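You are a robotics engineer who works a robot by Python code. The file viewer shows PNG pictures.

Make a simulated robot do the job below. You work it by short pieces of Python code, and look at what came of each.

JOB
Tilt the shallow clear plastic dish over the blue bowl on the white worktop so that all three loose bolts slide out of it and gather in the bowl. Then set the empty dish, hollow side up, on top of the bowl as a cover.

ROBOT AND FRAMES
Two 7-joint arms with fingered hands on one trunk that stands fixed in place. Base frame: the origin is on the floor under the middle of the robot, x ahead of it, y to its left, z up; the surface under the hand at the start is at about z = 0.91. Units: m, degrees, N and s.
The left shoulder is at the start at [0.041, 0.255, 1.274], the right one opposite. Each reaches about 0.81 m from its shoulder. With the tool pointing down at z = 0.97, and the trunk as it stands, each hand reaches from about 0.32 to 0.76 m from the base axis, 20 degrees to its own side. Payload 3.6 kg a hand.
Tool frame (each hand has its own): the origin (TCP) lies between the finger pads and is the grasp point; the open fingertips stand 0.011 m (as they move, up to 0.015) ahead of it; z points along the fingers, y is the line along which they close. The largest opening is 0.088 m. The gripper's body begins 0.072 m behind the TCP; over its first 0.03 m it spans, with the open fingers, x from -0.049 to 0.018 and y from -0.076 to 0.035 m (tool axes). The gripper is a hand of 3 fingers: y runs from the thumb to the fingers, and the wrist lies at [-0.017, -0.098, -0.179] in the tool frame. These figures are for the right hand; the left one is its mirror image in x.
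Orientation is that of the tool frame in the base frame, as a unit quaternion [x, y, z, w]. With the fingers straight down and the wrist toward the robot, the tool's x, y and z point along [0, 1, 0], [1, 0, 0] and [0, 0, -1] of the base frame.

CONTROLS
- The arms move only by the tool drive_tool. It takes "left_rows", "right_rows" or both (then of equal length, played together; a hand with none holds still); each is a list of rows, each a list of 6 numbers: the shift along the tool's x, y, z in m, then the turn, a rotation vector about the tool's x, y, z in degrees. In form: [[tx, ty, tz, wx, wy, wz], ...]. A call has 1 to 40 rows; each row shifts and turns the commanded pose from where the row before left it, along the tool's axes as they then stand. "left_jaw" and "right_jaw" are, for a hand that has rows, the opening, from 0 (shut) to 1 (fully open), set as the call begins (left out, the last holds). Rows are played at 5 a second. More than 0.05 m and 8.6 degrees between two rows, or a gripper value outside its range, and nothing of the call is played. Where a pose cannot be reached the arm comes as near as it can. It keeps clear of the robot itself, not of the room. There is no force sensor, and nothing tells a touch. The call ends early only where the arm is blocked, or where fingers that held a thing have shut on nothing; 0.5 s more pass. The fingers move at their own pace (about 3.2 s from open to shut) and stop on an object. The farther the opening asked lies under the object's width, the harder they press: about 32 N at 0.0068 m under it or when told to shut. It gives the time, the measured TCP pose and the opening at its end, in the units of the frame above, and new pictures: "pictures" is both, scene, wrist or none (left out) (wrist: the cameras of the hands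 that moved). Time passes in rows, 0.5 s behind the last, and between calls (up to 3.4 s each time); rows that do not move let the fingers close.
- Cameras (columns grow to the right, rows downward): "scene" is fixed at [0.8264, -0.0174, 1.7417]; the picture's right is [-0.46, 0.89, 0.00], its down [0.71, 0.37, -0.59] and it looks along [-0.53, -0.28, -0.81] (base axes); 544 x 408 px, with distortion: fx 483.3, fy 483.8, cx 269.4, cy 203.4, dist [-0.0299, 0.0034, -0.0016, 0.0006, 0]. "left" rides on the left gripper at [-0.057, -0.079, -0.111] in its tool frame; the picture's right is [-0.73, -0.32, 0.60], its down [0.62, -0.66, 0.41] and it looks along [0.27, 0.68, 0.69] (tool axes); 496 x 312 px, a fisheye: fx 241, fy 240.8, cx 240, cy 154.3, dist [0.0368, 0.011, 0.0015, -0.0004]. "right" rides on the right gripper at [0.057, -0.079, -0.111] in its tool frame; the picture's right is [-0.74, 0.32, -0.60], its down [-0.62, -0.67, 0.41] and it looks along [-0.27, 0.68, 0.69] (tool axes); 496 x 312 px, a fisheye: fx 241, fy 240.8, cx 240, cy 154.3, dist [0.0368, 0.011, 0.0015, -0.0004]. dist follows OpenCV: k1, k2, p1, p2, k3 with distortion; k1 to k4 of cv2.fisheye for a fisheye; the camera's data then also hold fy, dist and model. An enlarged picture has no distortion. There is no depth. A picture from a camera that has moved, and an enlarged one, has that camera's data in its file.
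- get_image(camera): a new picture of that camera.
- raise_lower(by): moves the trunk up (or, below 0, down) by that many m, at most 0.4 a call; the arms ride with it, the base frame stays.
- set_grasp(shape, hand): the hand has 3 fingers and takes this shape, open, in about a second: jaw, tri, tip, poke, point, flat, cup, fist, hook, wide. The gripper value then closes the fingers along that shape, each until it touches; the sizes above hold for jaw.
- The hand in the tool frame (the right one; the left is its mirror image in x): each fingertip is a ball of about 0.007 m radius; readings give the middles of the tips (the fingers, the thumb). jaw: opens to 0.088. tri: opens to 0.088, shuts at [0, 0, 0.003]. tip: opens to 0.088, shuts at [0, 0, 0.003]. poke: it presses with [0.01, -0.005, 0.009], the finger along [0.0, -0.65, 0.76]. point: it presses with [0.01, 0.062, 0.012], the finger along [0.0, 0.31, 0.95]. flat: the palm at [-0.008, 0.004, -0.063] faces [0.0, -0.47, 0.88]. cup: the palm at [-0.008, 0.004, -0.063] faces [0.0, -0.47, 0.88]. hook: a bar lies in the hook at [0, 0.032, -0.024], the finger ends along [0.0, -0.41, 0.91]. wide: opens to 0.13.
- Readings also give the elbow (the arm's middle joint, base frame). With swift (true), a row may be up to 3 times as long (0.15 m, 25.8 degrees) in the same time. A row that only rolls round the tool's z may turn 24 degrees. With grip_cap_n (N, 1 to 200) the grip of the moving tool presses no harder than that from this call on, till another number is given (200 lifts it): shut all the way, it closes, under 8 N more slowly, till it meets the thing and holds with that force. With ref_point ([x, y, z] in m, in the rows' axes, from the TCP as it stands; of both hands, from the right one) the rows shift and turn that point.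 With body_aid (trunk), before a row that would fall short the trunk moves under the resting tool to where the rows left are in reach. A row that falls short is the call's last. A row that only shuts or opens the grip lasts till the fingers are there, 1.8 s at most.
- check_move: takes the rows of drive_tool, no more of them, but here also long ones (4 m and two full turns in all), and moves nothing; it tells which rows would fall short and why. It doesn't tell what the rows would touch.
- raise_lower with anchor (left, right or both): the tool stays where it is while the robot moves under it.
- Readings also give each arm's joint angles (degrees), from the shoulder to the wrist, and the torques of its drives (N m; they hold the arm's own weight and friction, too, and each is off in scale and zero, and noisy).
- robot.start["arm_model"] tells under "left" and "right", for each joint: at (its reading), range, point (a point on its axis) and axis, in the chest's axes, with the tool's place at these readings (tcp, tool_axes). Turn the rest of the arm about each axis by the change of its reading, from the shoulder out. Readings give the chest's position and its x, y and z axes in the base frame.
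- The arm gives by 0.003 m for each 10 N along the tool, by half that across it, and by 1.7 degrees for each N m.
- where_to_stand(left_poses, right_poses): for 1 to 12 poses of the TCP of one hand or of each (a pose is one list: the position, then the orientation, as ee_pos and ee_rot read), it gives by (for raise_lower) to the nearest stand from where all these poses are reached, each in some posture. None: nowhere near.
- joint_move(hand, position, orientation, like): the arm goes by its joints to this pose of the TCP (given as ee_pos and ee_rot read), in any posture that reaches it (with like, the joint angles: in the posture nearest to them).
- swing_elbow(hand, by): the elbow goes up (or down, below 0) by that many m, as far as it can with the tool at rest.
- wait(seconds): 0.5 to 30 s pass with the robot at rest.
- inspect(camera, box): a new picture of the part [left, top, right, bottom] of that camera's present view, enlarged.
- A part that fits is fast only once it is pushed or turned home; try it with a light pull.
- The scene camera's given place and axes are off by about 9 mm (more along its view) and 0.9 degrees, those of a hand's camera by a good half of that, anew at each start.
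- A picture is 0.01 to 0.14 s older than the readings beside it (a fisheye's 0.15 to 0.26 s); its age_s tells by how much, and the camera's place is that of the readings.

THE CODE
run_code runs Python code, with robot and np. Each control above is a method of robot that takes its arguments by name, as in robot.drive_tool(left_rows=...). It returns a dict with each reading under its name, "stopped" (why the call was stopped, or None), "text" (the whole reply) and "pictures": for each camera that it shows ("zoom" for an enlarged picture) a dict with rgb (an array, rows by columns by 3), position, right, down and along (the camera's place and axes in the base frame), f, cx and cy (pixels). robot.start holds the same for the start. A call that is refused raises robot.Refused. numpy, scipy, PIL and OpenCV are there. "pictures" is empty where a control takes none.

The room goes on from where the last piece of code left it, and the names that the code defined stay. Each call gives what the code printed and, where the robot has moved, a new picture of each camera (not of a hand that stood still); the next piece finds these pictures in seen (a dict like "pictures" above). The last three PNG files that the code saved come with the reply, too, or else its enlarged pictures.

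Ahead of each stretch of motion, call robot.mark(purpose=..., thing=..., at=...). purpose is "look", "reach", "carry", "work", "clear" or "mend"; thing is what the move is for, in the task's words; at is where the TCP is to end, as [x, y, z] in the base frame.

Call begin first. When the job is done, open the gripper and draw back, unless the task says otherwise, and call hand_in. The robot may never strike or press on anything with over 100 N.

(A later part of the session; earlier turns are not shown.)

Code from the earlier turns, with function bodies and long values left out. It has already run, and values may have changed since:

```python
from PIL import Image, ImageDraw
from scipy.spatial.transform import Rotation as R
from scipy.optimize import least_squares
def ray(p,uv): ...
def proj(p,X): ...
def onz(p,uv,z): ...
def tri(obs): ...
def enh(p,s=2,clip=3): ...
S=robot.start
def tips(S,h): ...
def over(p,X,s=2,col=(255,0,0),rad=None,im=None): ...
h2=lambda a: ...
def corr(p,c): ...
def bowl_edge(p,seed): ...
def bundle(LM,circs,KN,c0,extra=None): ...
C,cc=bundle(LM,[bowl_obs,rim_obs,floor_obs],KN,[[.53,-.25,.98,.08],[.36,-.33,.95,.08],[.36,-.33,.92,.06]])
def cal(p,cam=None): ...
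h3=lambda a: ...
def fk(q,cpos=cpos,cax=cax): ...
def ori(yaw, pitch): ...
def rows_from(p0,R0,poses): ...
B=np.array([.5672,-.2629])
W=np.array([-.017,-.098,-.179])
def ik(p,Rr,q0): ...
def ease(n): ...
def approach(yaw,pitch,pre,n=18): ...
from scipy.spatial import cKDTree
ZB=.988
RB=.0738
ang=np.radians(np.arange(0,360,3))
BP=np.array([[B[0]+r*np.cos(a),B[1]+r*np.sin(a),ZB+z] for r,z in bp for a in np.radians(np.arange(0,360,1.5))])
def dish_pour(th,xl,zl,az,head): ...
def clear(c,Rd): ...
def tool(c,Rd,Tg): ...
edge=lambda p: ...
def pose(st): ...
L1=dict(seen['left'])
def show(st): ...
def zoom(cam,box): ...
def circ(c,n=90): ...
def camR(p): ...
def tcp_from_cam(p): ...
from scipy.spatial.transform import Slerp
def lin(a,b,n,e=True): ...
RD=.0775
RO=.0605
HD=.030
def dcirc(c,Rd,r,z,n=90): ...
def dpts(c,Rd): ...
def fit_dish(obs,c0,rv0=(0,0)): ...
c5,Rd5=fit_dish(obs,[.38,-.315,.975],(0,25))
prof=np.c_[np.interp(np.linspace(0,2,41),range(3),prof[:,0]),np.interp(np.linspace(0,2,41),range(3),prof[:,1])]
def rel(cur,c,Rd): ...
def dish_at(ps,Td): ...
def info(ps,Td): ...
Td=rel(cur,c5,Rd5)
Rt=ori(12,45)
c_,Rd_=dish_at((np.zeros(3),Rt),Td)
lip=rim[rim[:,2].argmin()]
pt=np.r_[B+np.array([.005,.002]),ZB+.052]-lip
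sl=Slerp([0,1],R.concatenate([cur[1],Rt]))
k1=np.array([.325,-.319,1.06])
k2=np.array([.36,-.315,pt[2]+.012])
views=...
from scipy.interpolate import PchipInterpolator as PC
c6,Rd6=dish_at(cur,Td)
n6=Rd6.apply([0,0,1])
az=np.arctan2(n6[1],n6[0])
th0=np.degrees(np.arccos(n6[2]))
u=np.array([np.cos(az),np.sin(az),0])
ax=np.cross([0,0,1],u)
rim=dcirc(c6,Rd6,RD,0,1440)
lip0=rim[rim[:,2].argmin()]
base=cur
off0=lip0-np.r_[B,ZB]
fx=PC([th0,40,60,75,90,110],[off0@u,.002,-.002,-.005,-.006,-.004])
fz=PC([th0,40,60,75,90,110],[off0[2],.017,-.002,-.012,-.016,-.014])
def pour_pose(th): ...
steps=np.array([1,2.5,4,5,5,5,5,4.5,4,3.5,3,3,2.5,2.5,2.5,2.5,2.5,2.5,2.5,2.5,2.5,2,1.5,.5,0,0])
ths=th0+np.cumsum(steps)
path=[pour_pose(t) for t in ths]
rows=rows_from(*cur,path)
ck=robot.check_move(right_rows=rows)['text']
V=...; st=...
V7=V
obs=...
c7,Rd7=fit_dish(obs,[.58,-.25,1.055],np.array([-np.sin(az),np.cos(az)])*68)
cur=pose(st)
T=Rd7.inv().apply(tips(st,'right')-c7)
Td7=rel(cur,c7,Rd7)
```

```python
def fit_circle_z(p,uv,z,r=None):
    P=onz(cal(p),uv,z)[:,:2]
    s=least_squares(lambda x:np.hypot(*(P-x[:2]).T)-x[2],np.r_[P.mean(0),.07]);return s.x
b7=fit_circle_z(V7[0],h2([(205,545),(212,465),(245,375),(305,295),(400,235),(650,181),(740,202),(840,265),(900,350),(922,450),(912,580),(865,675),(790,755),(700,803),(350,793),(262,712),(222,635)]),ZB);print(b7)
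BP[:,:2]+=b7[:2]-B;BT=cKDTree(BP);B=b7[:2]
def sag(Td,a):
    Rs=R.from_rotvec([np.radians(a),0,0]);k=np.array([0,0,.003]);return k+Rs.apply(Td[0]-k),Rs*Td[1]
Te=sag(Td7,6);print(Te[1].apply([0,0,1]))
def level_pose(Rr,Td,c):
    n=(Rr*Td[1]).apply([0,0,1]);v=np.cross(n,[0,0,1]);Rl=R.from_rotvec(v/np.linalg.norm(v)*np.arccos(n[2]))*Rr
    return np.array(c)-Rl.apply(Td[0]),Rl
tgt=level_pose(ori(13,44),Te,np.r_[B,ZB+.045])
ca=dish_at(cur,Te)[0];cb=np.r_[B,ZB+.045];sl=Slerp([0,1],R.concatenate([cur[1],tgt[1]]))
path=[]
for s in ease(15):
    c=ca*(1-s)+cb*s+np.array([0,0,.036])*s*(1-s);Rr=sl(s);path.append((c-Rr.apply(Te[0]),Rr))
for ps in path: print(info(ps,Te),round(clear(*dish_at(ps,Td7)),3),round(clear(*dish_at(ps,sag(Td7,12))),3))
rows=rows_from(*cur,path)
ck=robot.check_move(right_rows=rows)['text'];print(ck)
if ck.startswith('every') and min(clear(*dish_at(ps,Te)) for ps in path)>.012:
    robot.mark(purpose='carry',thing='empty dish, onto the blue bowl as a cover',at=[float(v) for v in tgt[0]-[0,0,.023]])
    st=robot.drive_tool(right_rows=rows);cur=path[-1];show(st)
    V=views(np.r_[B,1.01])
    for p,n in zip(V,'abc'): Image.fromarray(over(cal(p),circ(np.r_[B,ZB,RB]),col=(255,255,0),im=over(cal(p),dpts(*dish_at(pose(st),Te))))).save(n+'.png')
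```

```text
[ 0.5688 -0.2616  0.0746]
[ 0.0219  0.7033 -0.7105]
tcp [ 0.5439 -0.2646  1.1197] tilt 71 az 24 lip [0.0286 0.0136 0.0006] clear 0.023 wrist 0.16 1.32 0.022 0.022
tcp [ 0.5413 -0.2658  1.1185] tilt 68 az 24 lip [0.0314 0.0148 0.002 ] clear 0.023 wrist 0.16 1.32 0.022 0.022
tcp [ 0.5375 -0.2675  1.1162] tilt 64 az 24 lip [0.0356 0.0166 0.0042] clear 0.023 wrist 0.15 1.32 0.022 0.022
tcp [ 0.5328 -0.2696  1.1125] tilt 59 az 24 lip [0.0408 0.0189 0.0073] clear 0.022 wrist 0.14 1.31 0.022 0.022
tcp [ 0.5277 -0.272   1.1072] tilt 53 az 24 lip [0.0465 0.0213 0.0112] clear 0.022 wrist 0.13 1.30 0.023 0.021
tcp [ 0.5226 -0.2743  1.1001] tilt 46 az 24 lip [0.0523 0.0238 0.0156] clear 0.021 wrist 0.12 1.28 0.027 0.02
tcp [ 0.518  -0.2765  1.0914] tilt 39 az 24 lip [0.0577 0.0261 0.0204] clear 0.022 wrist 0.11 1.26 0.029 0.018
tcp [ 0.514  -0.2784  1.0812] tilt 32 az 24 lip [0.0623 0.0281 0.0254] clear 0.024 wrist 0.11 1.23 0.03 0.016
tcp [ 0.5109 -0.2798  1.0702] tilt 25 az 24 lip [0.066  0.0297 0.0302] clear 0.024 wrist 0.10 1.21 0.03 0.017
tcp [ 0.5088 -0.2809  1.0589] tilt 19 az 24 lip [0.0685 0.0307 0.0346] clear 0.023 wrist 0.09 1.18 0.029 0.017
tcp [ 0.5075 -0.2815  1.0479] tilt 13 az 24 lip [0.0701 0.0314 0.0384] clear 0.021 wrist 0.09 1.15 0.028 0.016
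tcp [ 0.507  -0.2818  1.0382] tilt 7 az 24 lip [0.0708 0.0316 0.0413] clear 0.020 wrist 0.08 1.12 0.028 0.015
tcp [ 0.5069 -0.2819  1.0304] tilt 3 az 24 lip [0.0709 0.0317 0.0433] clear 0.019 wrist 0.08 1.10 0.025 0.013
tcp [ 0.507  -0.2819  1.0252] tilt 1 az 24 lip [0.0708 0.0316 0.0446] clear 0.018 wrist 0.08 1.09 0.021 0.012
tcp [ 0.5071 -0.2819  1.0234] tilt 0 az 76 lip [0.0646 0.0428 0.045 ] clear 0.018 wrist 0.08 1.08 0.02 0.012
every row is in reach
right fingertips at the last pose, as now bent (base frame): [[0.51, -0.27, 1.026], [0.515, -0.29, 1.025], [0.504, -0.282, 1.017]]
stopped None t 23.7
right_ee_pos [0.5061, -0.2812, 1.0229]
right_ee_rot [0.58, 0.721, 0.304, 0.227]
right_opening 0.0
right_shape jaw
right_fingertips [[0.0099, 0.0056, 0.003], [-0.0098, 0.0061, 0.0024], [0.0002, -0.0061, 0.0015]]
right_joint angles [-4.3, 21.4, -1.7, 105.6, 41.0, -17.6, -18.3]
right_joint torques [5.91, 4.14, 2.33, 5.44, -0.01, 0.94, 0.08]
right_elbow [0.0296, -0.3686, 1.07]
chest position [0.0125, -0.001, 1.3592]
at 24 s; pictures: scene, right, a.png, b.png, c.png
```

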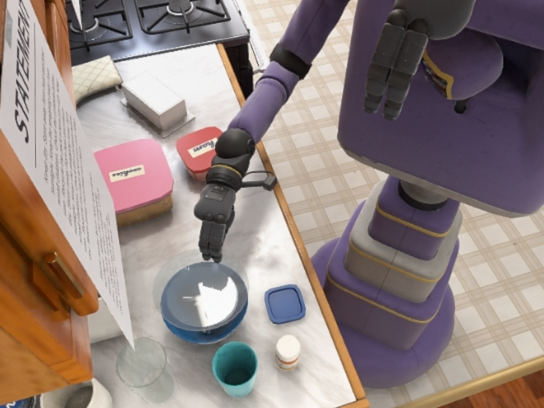

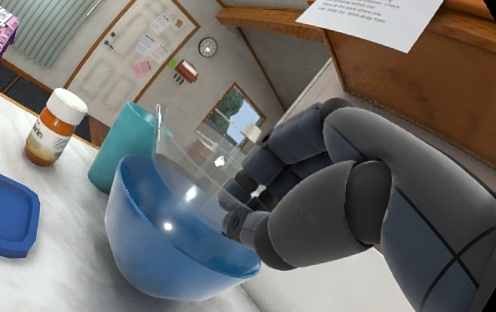

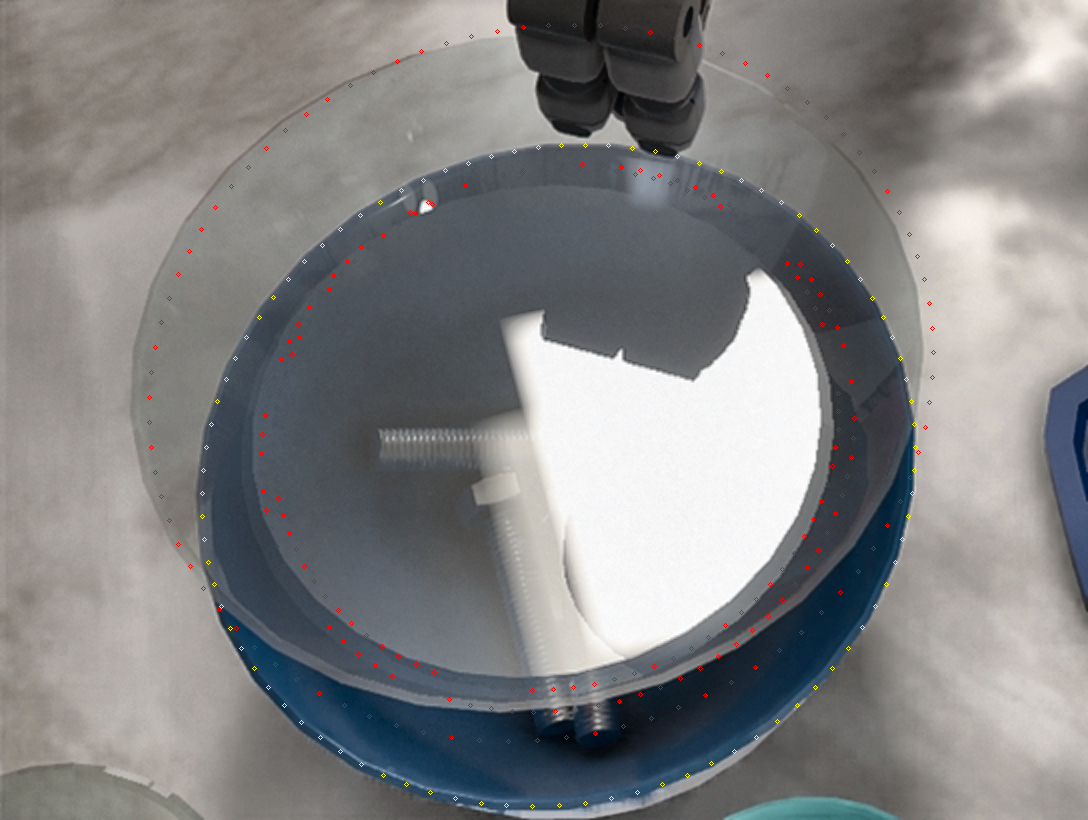

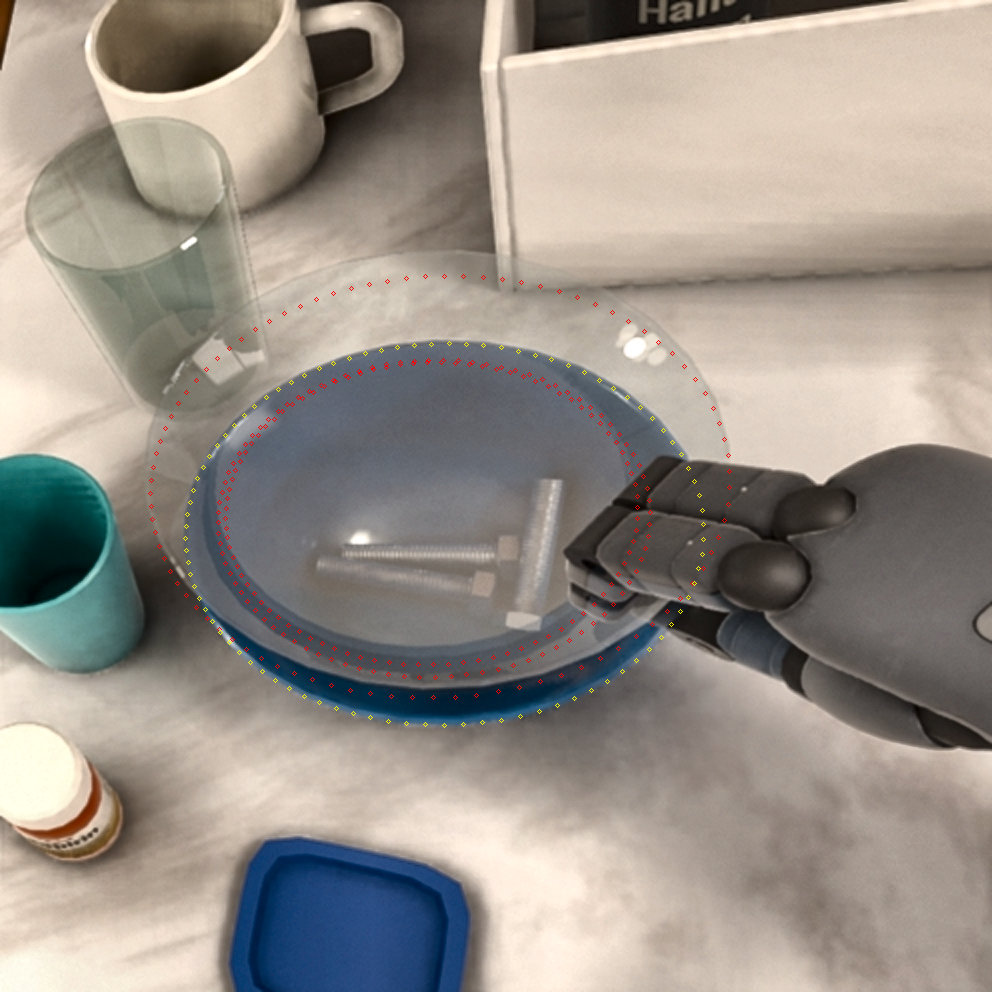

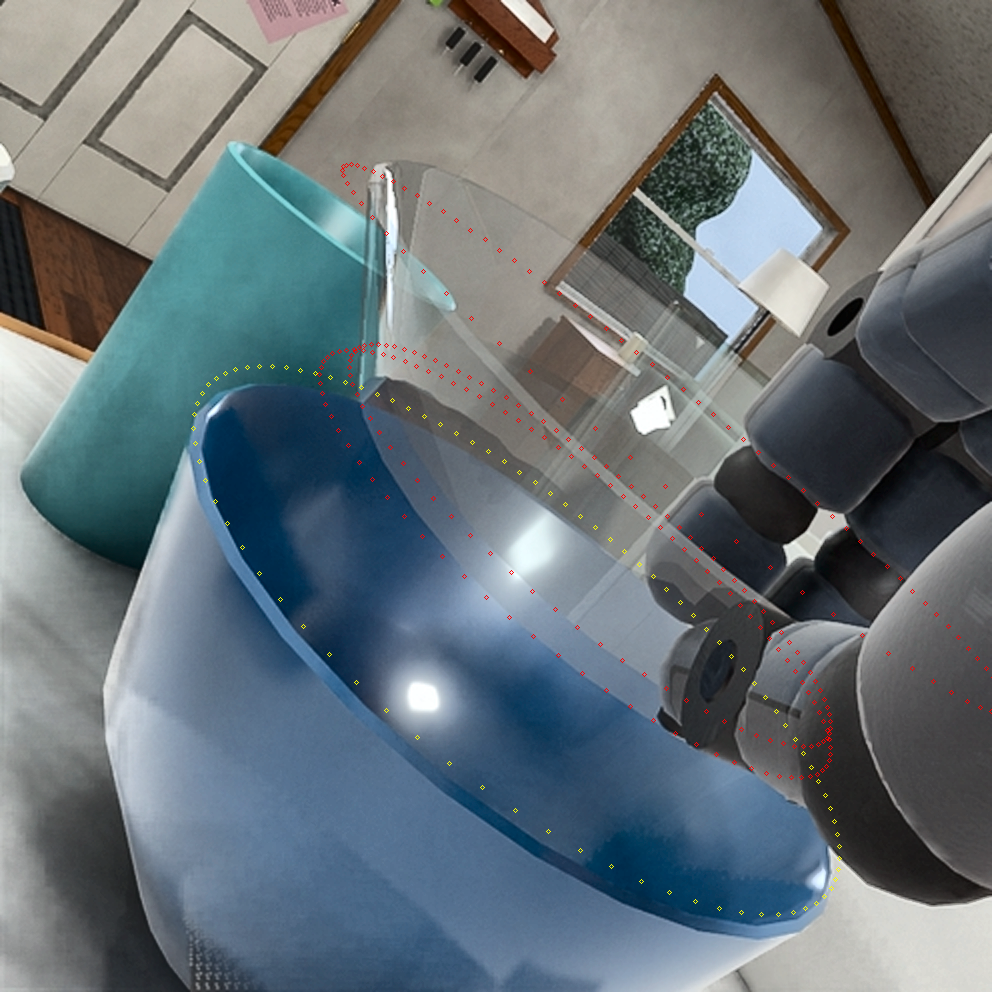

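```python
V8=V;S8=st
bowl8=[h2([(199,500),(215,400),(272,297),(358,214),(465,161),(560,144),(700,162),(800,215),(873,297),(911,400),(914,490),(888,585),(835,672),(755,740),(660,788),(555,808),(455,802),(360,767),(265,690),(218,607)]),
h2([(183,530),(200,465),(252,400),(330,356),(440,340),(550,357),(640,403),(685,452),(192,590),(245,660),(330,708),(440,725),(545,710),(625,672)]),
h2([(188,445),(200,405),(255,384),(330,393),(203,500),(270,620),(380,740),(490,832),(620,900),(740,936),(800,925),(832,875),(470,445),(560,510)])]
obs=[(V[0],'rim',h2([(131,395),(143,315),(190,220),(270,130),(370,70),(480,37),(720,62),(790,100),(860,165),(905,240),(922,330),(914,425),(870,520),(795,605),(700,668),(600,701),(500,711),(400,701),(300,666),(222,605),(160,520)])),
(V[0],'floor',h2([(253,445),(270,360),(335,270),(430,210),(550,186),(660,204),(760,270),(808,350),(820,430),(795,520),(730,603),(640,657),(520,677),(400,655),(310,595),(265,515)])),
(V[1],'rim',h2([(145,470),(160,400),(215,330),(320,272),(440,250),(560,266),(660,325),(718,400),(165,550),(230,620),(330,672),(440,688),(560,672),(650,625)])),
(V[2],'rim',h2([(385,160),(450,172),(560,234),(680,325),(755,390),(370,182),(440,305),(540,420),(640,510),(770,610)])),
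(V[2],'base',h2([(360,408),(385,470),(470,582),(560,658),(650,720)]))]
# correct each camera's place so that the bowl's rim fits, then fit the dish
def cdist(q,P,uv):
    P=P-q['position'];return np.array([np.linalg.norm(np.cross(P,d),axis=1).min()*1000 for d in ray(q,uv)])
RB=.0743
def fixcam(p,uv):
    Pb=circ(np.r_[B,ZB,RB],2880)
    def mk(x):
        q=dict(p);q['position']=p['position']+x/1000;return q
    def f(x):
        P=onz(cal(mk(x)),uv,ZB);sg=np.sign(np.hypot(*(P[:,:2]-B).T)-RB)
        return np.r_[sg*cdist(cal(mk(x)),Pb,uv)/.4,x/2]
    s=least_squares(f,np.full(3,.1),diff_step=.05);print(p['cam'],s.x,np.sqrt(np.mean(s.fun**2)));return mk(s.x)
VF=[fixcam(p,uv) for p,uv in zip(V,bowl8)]
mp={id(a):b for a,b in zip(V,VF)}
c8,Rd8=fit_dish([(mp[id(p)],k,uv) for p,k,uv in obs],[.566,-.264,1.04],np.array([-np.sin(az),np.cos(az)])*-6)
print(c8-np.r_[B,ZB])
T=Rd8.inv().apply(tips(st,'right')-c8);print(np.c_[np.hypot(T[:,0],T[:,1]),T[:,2]])
Td8=rel(pose(st),c8,Rd8);print(Td8[0],Td8[1].apply([0,0,1]))
for p,n in zip(VF,'abc'): Image.fromarray(over(cal(p),tips(st,'right'),col=(0,255,0),rad=.007,im=over(cal(p),circ(np.r_[B,ZB,RB]),col=(255,255,0),im=over(cal(p),dpts(c8,Rd8))))).save(n+'.png')
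print(np.hypot(*(onz(cal(VF[2]),h2([(203,445),(220,510),(290,625),(400,740),(520,835),(640,893),(740,920),(805,903)]),ZB)[:,:2]-B).T))
```

```text
scene [-0.0534  0.1035  0.354 ] 0.3733521741253577
left [ 0.5769 -0.6178 -3.7157] 1.213239464025622
right [-0.7456  1.3101  3.0487] 1.6604513565856616
c [ 0.5689 -0.2626  1.0393] tilt 6.4 toward -163.0 rms 0.63 lowest 1.0027
[ 0.0001 -0.001   0.0513]
[[ 0.0608 -0.0077]
 [ 0.0621 -0.0073]
 [ 0.0707 -0.0139]]
[0.0045 0.058  0.0342] [ 0.0173  0.6177 -0.7862]
[0.0718 0.0712 0.0717 0.0722 0.073  0.0717 0.0717 0.0713]
at 24 s; pictures: a.png, b.png, c.png
```

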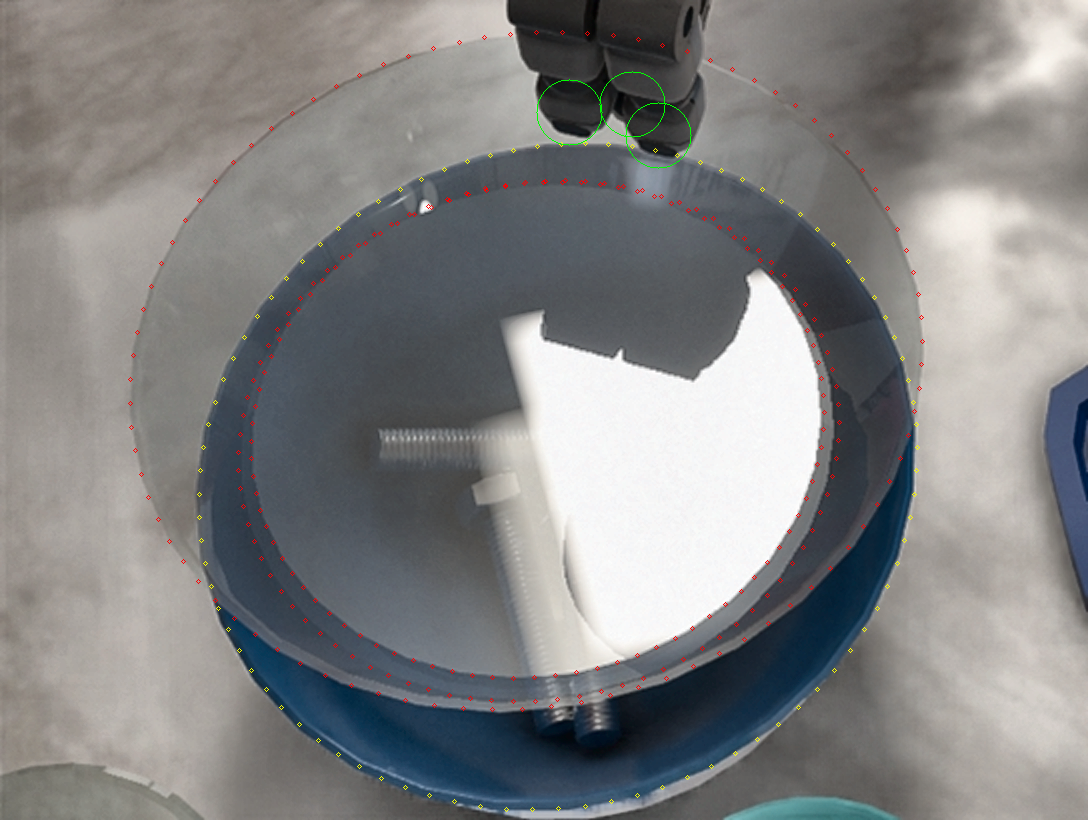

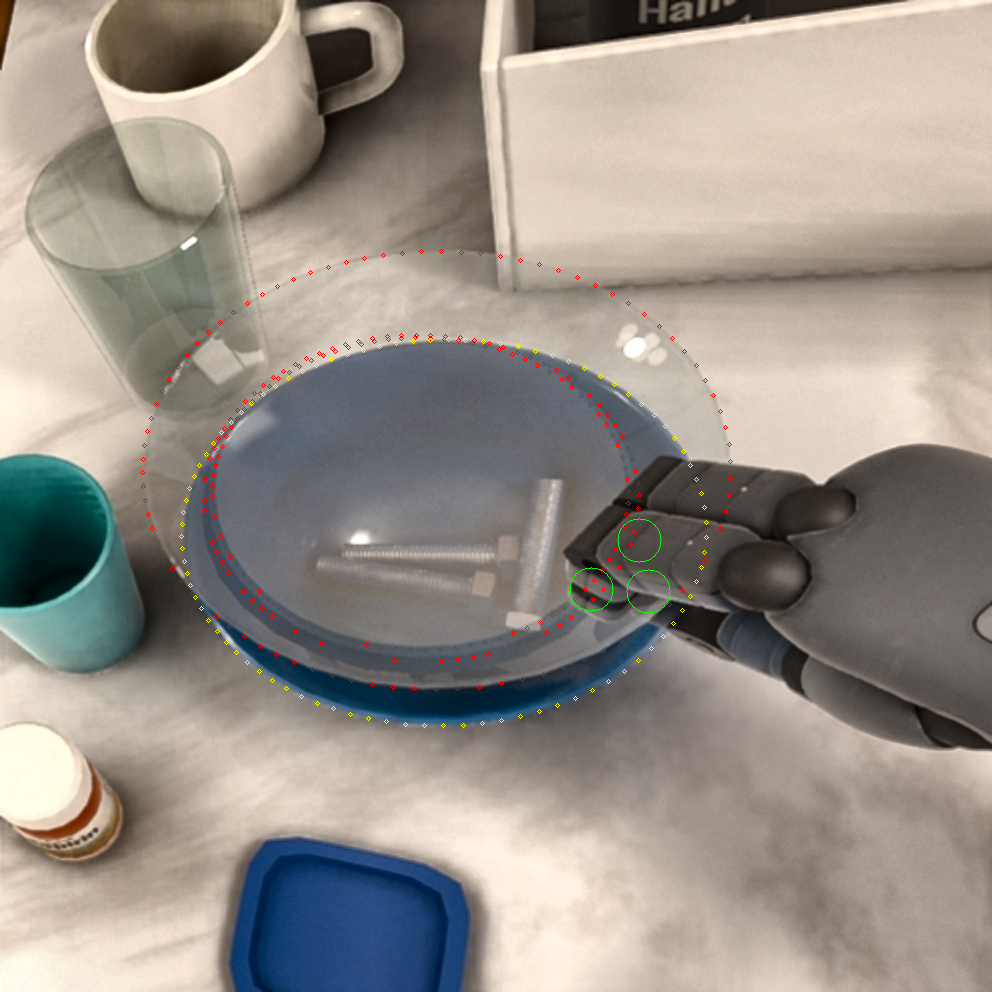

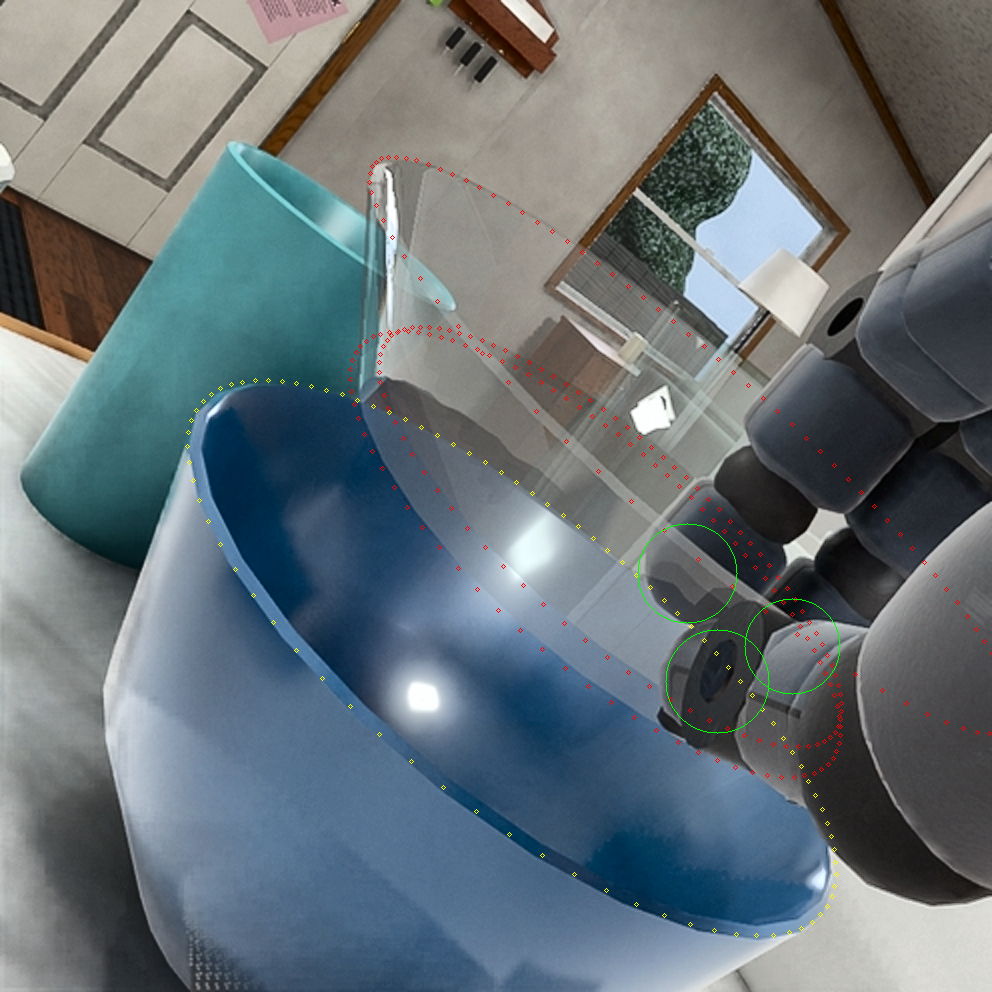

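```python
cur=pose(st)
RI=.0715
th_t=np.array(st['right_fingertips'][2])
lv=level_pose(cur[1],Td8,np.r_[B,ZB+.02])
v=np.r_[B,0]-(lv[0]+lv[1].apply(th_t));v[2]=0;u=v/np.linalg.norm(v);ax=np.cross([0,0,1],u)
print('heading',np.degrees(np.arctan2(u[1],u[0])))
def loc(p):
    d=np.array(p)-np.r_[B,ZB];return np.array([d@u,d@ax,d[2]])
def gaps(c,Rd):
    o=[]
    for a in np.radians([0,90,180,270]):
        P=np.r_[B,ZB]+RI*(np.cos(a)*u+np.sin(a)*ax);T=Rd.inv().apply(P-c)
        o.append((round(float(np.hypot(T[0],T[1])-(.0772+.567*T[2]))*1000,1),round(float(-T[2])*1000,1)))
    return o
Rr=R.from_rotvec(ax*np.radians(5.3))*lv[1]
c=np.r_[B,ZB+.0195]+u*.002
tgt=(c-Rr.apply(Td8[0]),Rr)
path=lin(cur,tgt,8)+[tgt]
for ps in path: print(gaps(*dish_at(ps,Td8)),loc(ps[0]+ps[1].apply(th_t)))
print('thumb when loosened',loc(tgt[0]+tgt[1].apply([0,-.011,.003])))
rows=rows_from(*cur,path)
ck=robot.check_move(right_rows=rows)['text'];print(ck)
if ck.startswith('every') and min(g_[0] for g_ in gaps(*dish_at(tgt,Td8)))>-.3:
    robot.mark(purpose='carry',thing='empty dish, onto the blue bowl as a cover',at=[float(v) for v in tgt[0]])
    st=robot.drive_tool(right_rows=rows);cur=path[-1];show(st);print(cur[0],cur[1].as_quat())
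    V=views(np.r_[B,1.01])
    for p,n in zip(V,'abc'): Image.fromarray(over(cal(p),circ(np.r_[B,ZB,RB],45),col=(255,255,0),im=over(cal(p),dpts(*dish_at(pose(st),Td8))[:180:2]))).save(n+'.png')
```

```text
heading 16.081585282275327
[(21.2, 57.1), (23.6, 49.8), (23.0, 42.3), (21.7, 49.6)] [-0.069  -0.0009  0.0288]
[(19.5, 51.9), (21.4, 46.3), (21.1, 40.5), (19.8, 46.1)] [-0.0691 -0.0008  0.0268]
[(16.8, 44.6), (18.4, 41.3), (18.4, 37.8), (17.1, 41.1)] [-0.0692 -0.0007  0.024 ]
[(13.2, 36.2), (14.9, 35.5), (15.6, 34.7), (13.9, 35.4)] [-0.0694 -0.0005  0.0208]
[(9.2, 27.7), (11.4, 29.7), (13.0, 31.6), (10.8, 29.6)] [-0.0695 -0.0003  0.0176]
[(5.3, 20.2), (8.4, 24.6), (10.9, 28.9), (8.1, 24.5)] [-0.0696 -0.0001  0.0149]
[(2.3, 15.0), (6.2, 21.0), (9.5, 26.9), (6.1, 21.0)] [-0.0697 -0.      0.0129]
[(1.2, 13.0), (5.4, 19.6), (9.0, 26.2), (5.4, 19.6)] [-0.0697 -0.      0.0122]
[(1.2, 13.0), (5.4, 19.6), (9.0, 26.2), (5.4, 19.6)] [-0.0697 -0.      0.0122]
thumb when loosened [-0.073   0.      0.0082]
every row is in reach
right fingertips at the last pose, as now bent (base frame): [[0.51, -0.269, 1.006], [0.515, -0.289, 1.006], [0.503, -0.281, 0.999]]
stopped None t 26.0
right_ee_pos [0.507, -0.28, 1.0039]
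right_ee_rot [0.599, 0.748, 0.225, 0.175]
right_opening 0.0
right_shape jaw
right_fingertips [[0.0099, 0.0056, 0.003], [-0.0098, 0.0061, 0.0024], [0.0002, -0.0061, 0.0015]]
right_joint angles [-0.8, 17.7, 0.6, 106.2, 32.5, -34.3, -14.3]
right_joint torques [6.69, 3.41, 1.66, 5.53, 0.06, 0.87, 0.04]
right_elbow [0.0497, -0.3506, 1.0631]
chest position [0.0124, -0.001, 1.3592]
[ 0.5061 -0.2802  1.0047] [0.6    0.7483 0.2246 0.1721]
at 26 s; pictures: scene, right, a.png, b.png, c.png
```

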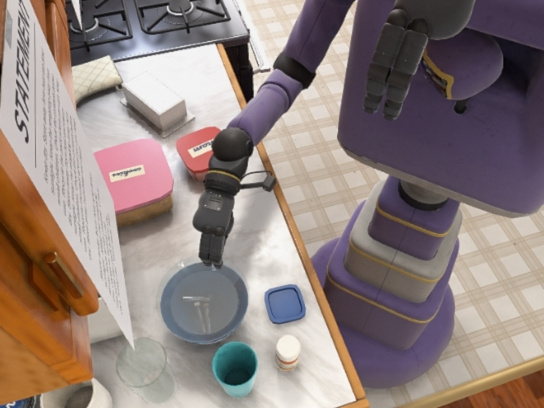

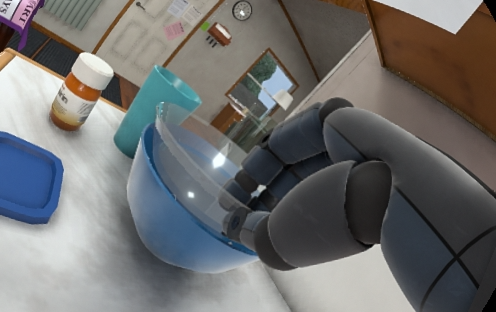

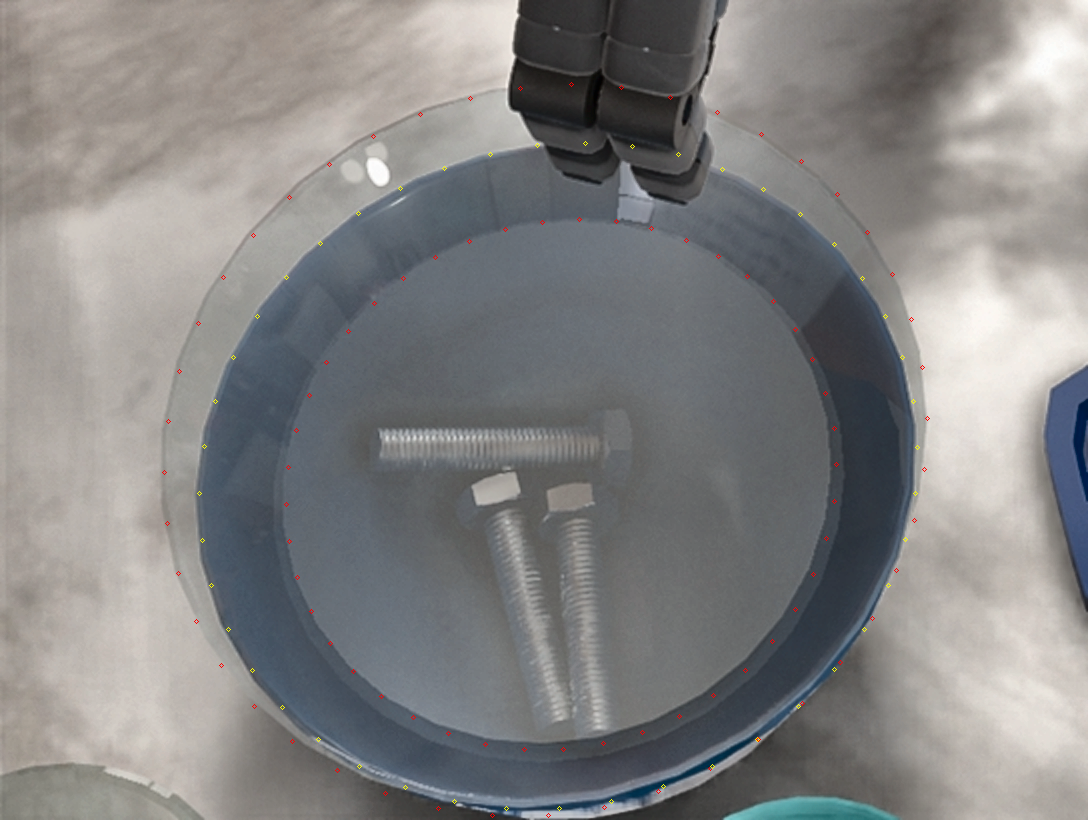

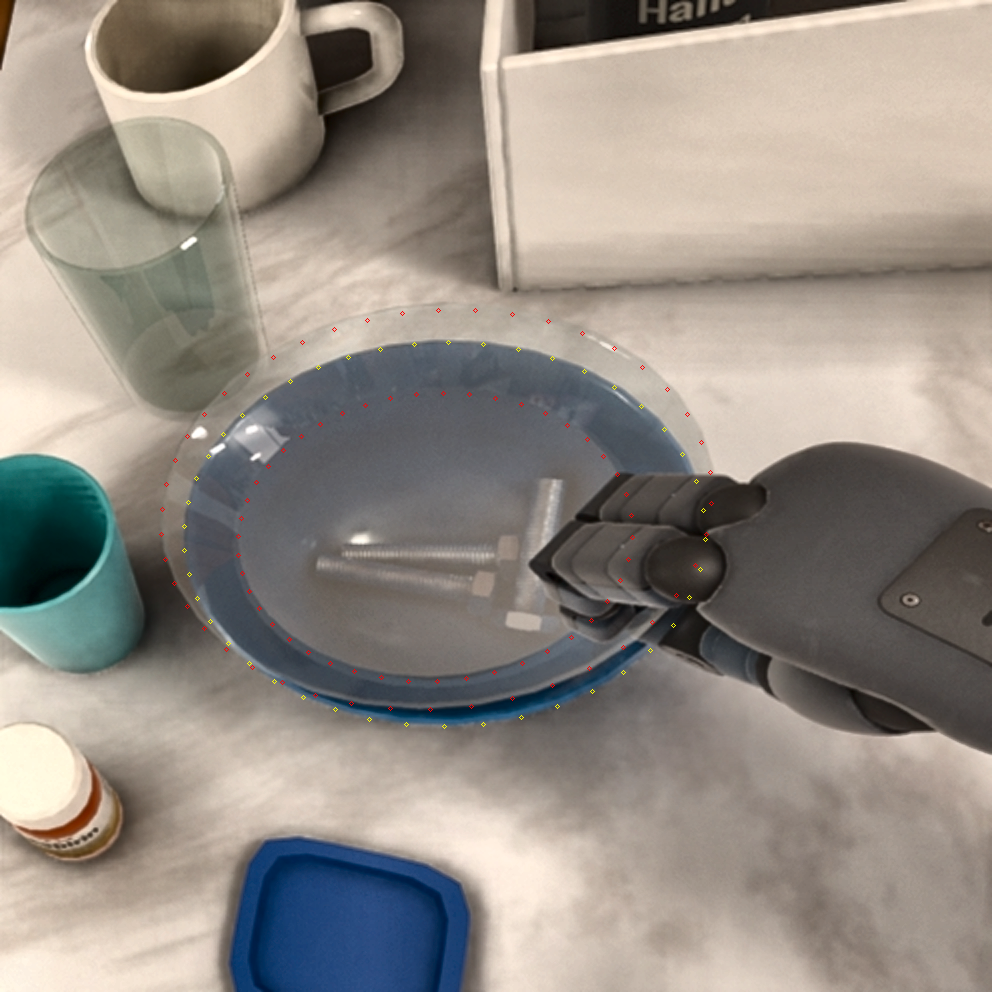

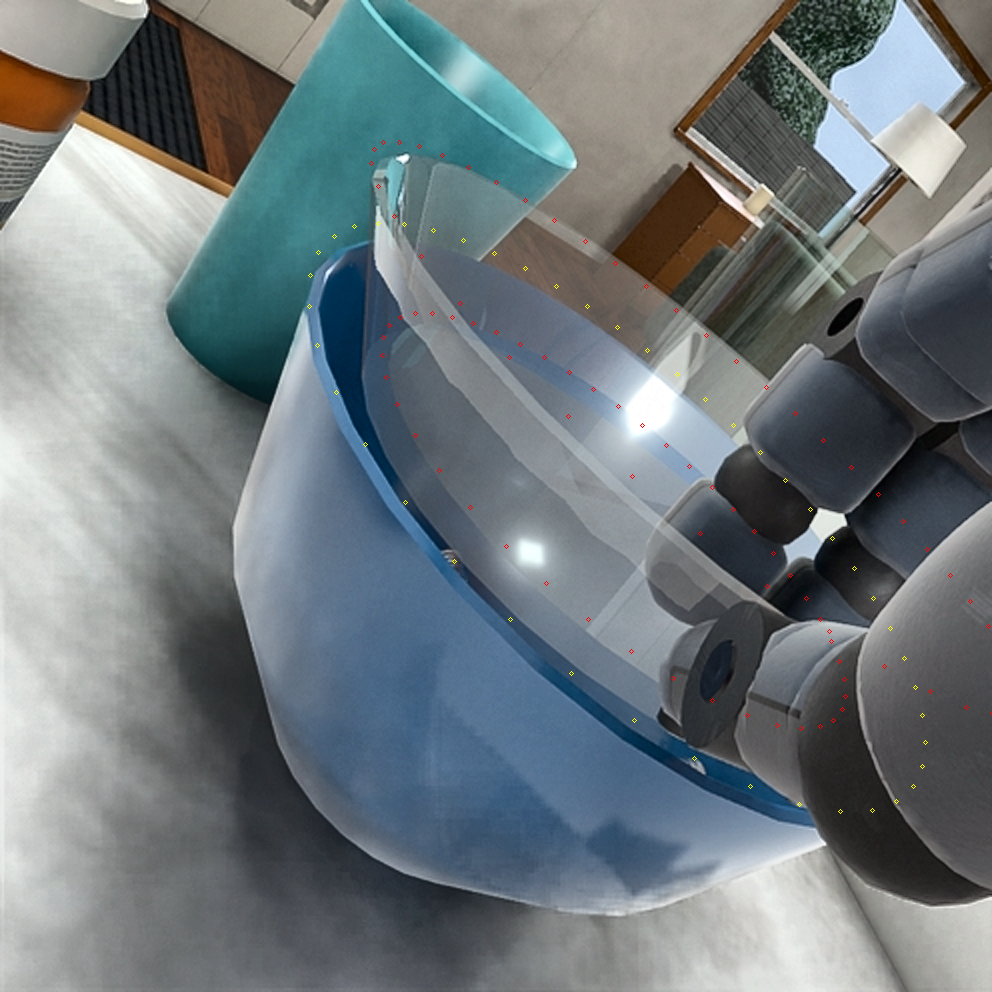

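```python
V9=V;S9=st
bowl9=[bowl8[0],bowl8[1],h2([(303,313),(315,272),(335,250),(365,241),(420,245),(480,262),(570,312),(700,420),(318,385),(380,500),(470,605),(570,690),(680,770),(760,812),(815,826)])]
VF=[fixcam(p,uv) for p,uv in zip(V,bowl9)]
obs=[(VF[0],'rim',h2([(162,450),(175,360),(215,275),(285,195),(370,135),(470,97),(760,134),(840,194),(893,275),(924,390),(915,500),(870,610),(780,710),(660,778),(540,802),(420,793),(320,750),(250,695),(195,610),(167,530)])),
(VF[0],'floor',h2([(285,490),(305,395),(360,310),(435,256),(520,225),(580,219),(700,245),(775,302),(822,400),(828,490),(795,600),(715,685),(620,733),(520,743),(420,716),(350,662),(300,580)])),
(VF[1],'rim',h2([(162,520),(175,445),(230,375),(330,322),(440,302),(550,315),(640,360),(700,430),(180,595),(240,655),(330,695),(440,709),(540,691),(630,645)])),
(VF[2],'rim',h2([(400,155),(460,168),(560,226),(680,318),(760,388),(374,178),(440,297),(540,410),(640,503),(770,608)]))]
c9,Rd9=fit_dish(obs,c,ax[:2]*4.5)
print(loc(c9),gaps(c9,Rd9))
T=Rd9.inv().apply(tips(st,'right')-c9);print(np.c_[np.hypot(T[:,0],T[:,1]),T[:,2]],loc(tips(st,'right')[2]))
z9=zoom('right',[195,185,280,270])
Image.fromarray(enh(z9,2,2)).save('a.png')
```

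```text
scene [-0.0534  0.1035  0.354 ] 0.3733521741253577
left [ 0.6003 -0.5478 -3.6057] 1.2142027002859406
right [-2.1396  0.6821  4.3164] 1.3490432410692426
c [ 0.5711 -0.2614  1.0092] tilt 4.0 toward 13.7 rms 0.53 lowest 0.9751
[ 0.0022 -0.0005  0.0212] [(2.6, 16.3), (6.9, 21.5), (9.8, 26.2), (5.8, 21.1)]
[[ 0.0601 -0.0088]
 [ 0.0613 -0.0082]
 [ 0.0702 -0.0147]] [-0.0688 -0.0001  0.0113]
at 26 s; pictures: a.png
```

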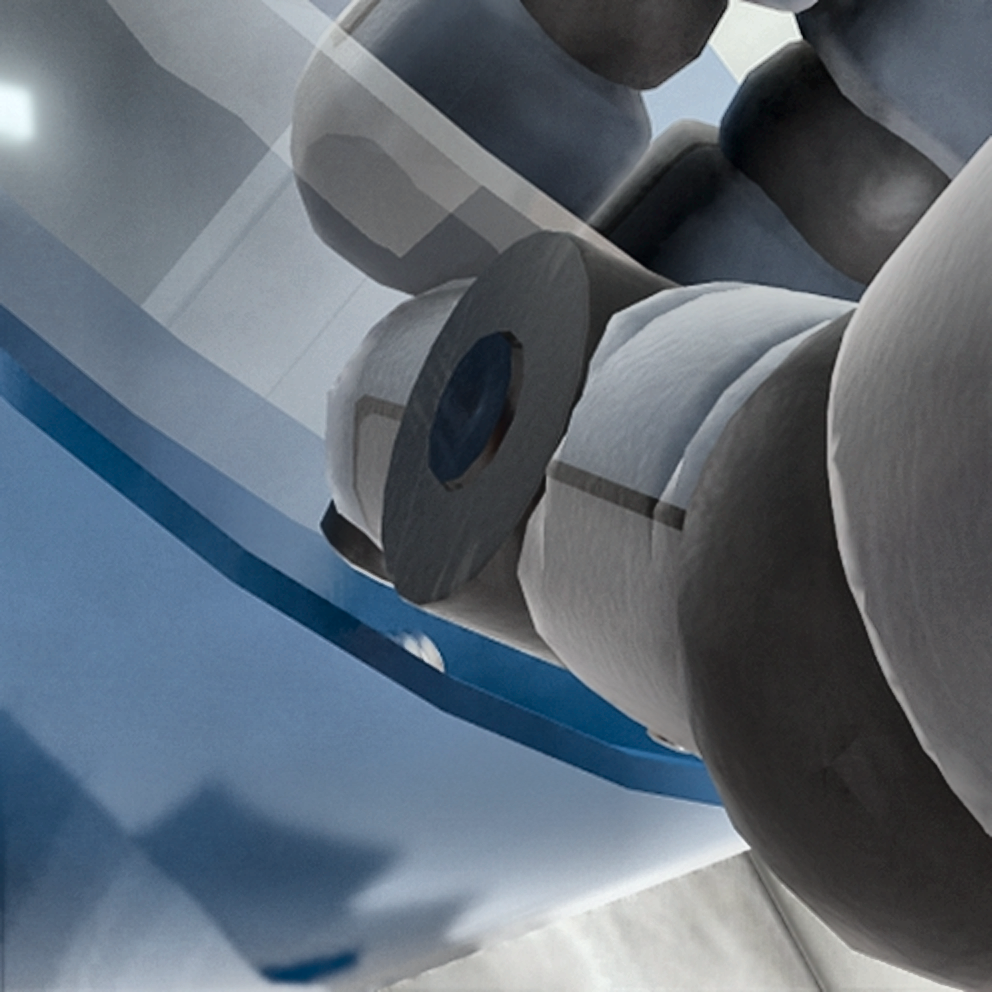

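```python
cur=pose(st)
tt=np.array([0,-.013,.003]);t0=cur[0]+cur[1].apply(tt)
plan=[(0,.7,0),(0,1.4,1),(-.1,1.7,4),(-.3,1.7,9),(-.8,1.6,14),(-1.8,1.2,18),(-3.3,.5,21),(-5.1,-.4,22),(-6.9,-1.1,22),(-7.9,-1.3,22)]
path=[]
for dx,dz,a in plan:
    Rr=R.from_rotvec(ax*np.radians(a))*cur[1];path.append((t0+u*dx/1000+[0,0,dz/1000]-Rr.apply(tt),Rr))
rows=rows_from(*cur,path)
ck=robot.check_move(right_rows=rows)['text'];print(ck)
if ck.startswith('every'):
    robot.mark(purpose='clear',thing='empty dish on the blue bowl',at=[float(v) for v in path[-1][0]])
    st=robot.drive_tool(right_rows=rows,right_jaw=.125);cur=path[-1];show(st);print(cur[0],cur[1].as_quat())
    V=views(np.r_[B,1.01])
    lvl=np.r_[B,ZB+.015]
    for p,n in zip(V,'abc'): Image.fromarray(over(cal(p),circ(np.r_[B,ZB,RB],45),col=(255,255,0))).save(n+'.png')
    print([loc(t) for t in tips(st,'right')])
```

```text
every row is in reach
right fingertips at the last pose, as now bent (base frame): [[0.506, -0.271, 0.998], [0.51, -0.29, 0.998], [0.496, -0.283, 0.996]]
stopped None t 29.0
right_ee_pos [0.5017, -0.2809, 1.0004]
right_ee_rot [0.621, 0.778, 0.07, 0.066]
right_opening 0.0104
right_shape jaw
right_fingertips [[0.0099, 0.0122, 0.0042], [-0.01, 0.0121, 0.0034], [0.0001, -0.014, 0.0028]]
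right_joint angles [9.6, 17.5, -1.6, 106.5, 23.3, -65.4, -6.4]
right_joint torques [7.59, 3.92, 1.89, 5.26, 0.0, 0.65, 0.03]
right_elbow [0.1032, -0.3464, 1.0679]
chest position [0.0127, -0.0009, 1.3595]
[ 0.5022 -0.2814  0.9984] [0.6201 0.7784 0.0715 0.0663]
[array([-0.0565,  0.0091,  0.0105]), array([-0.0579, -0.0107,  0.0115]), array([-0.083 ,  0.0008,  0.007 ])]
at 29 s; pictures: scene, right, a.png, b.png, c.png
```

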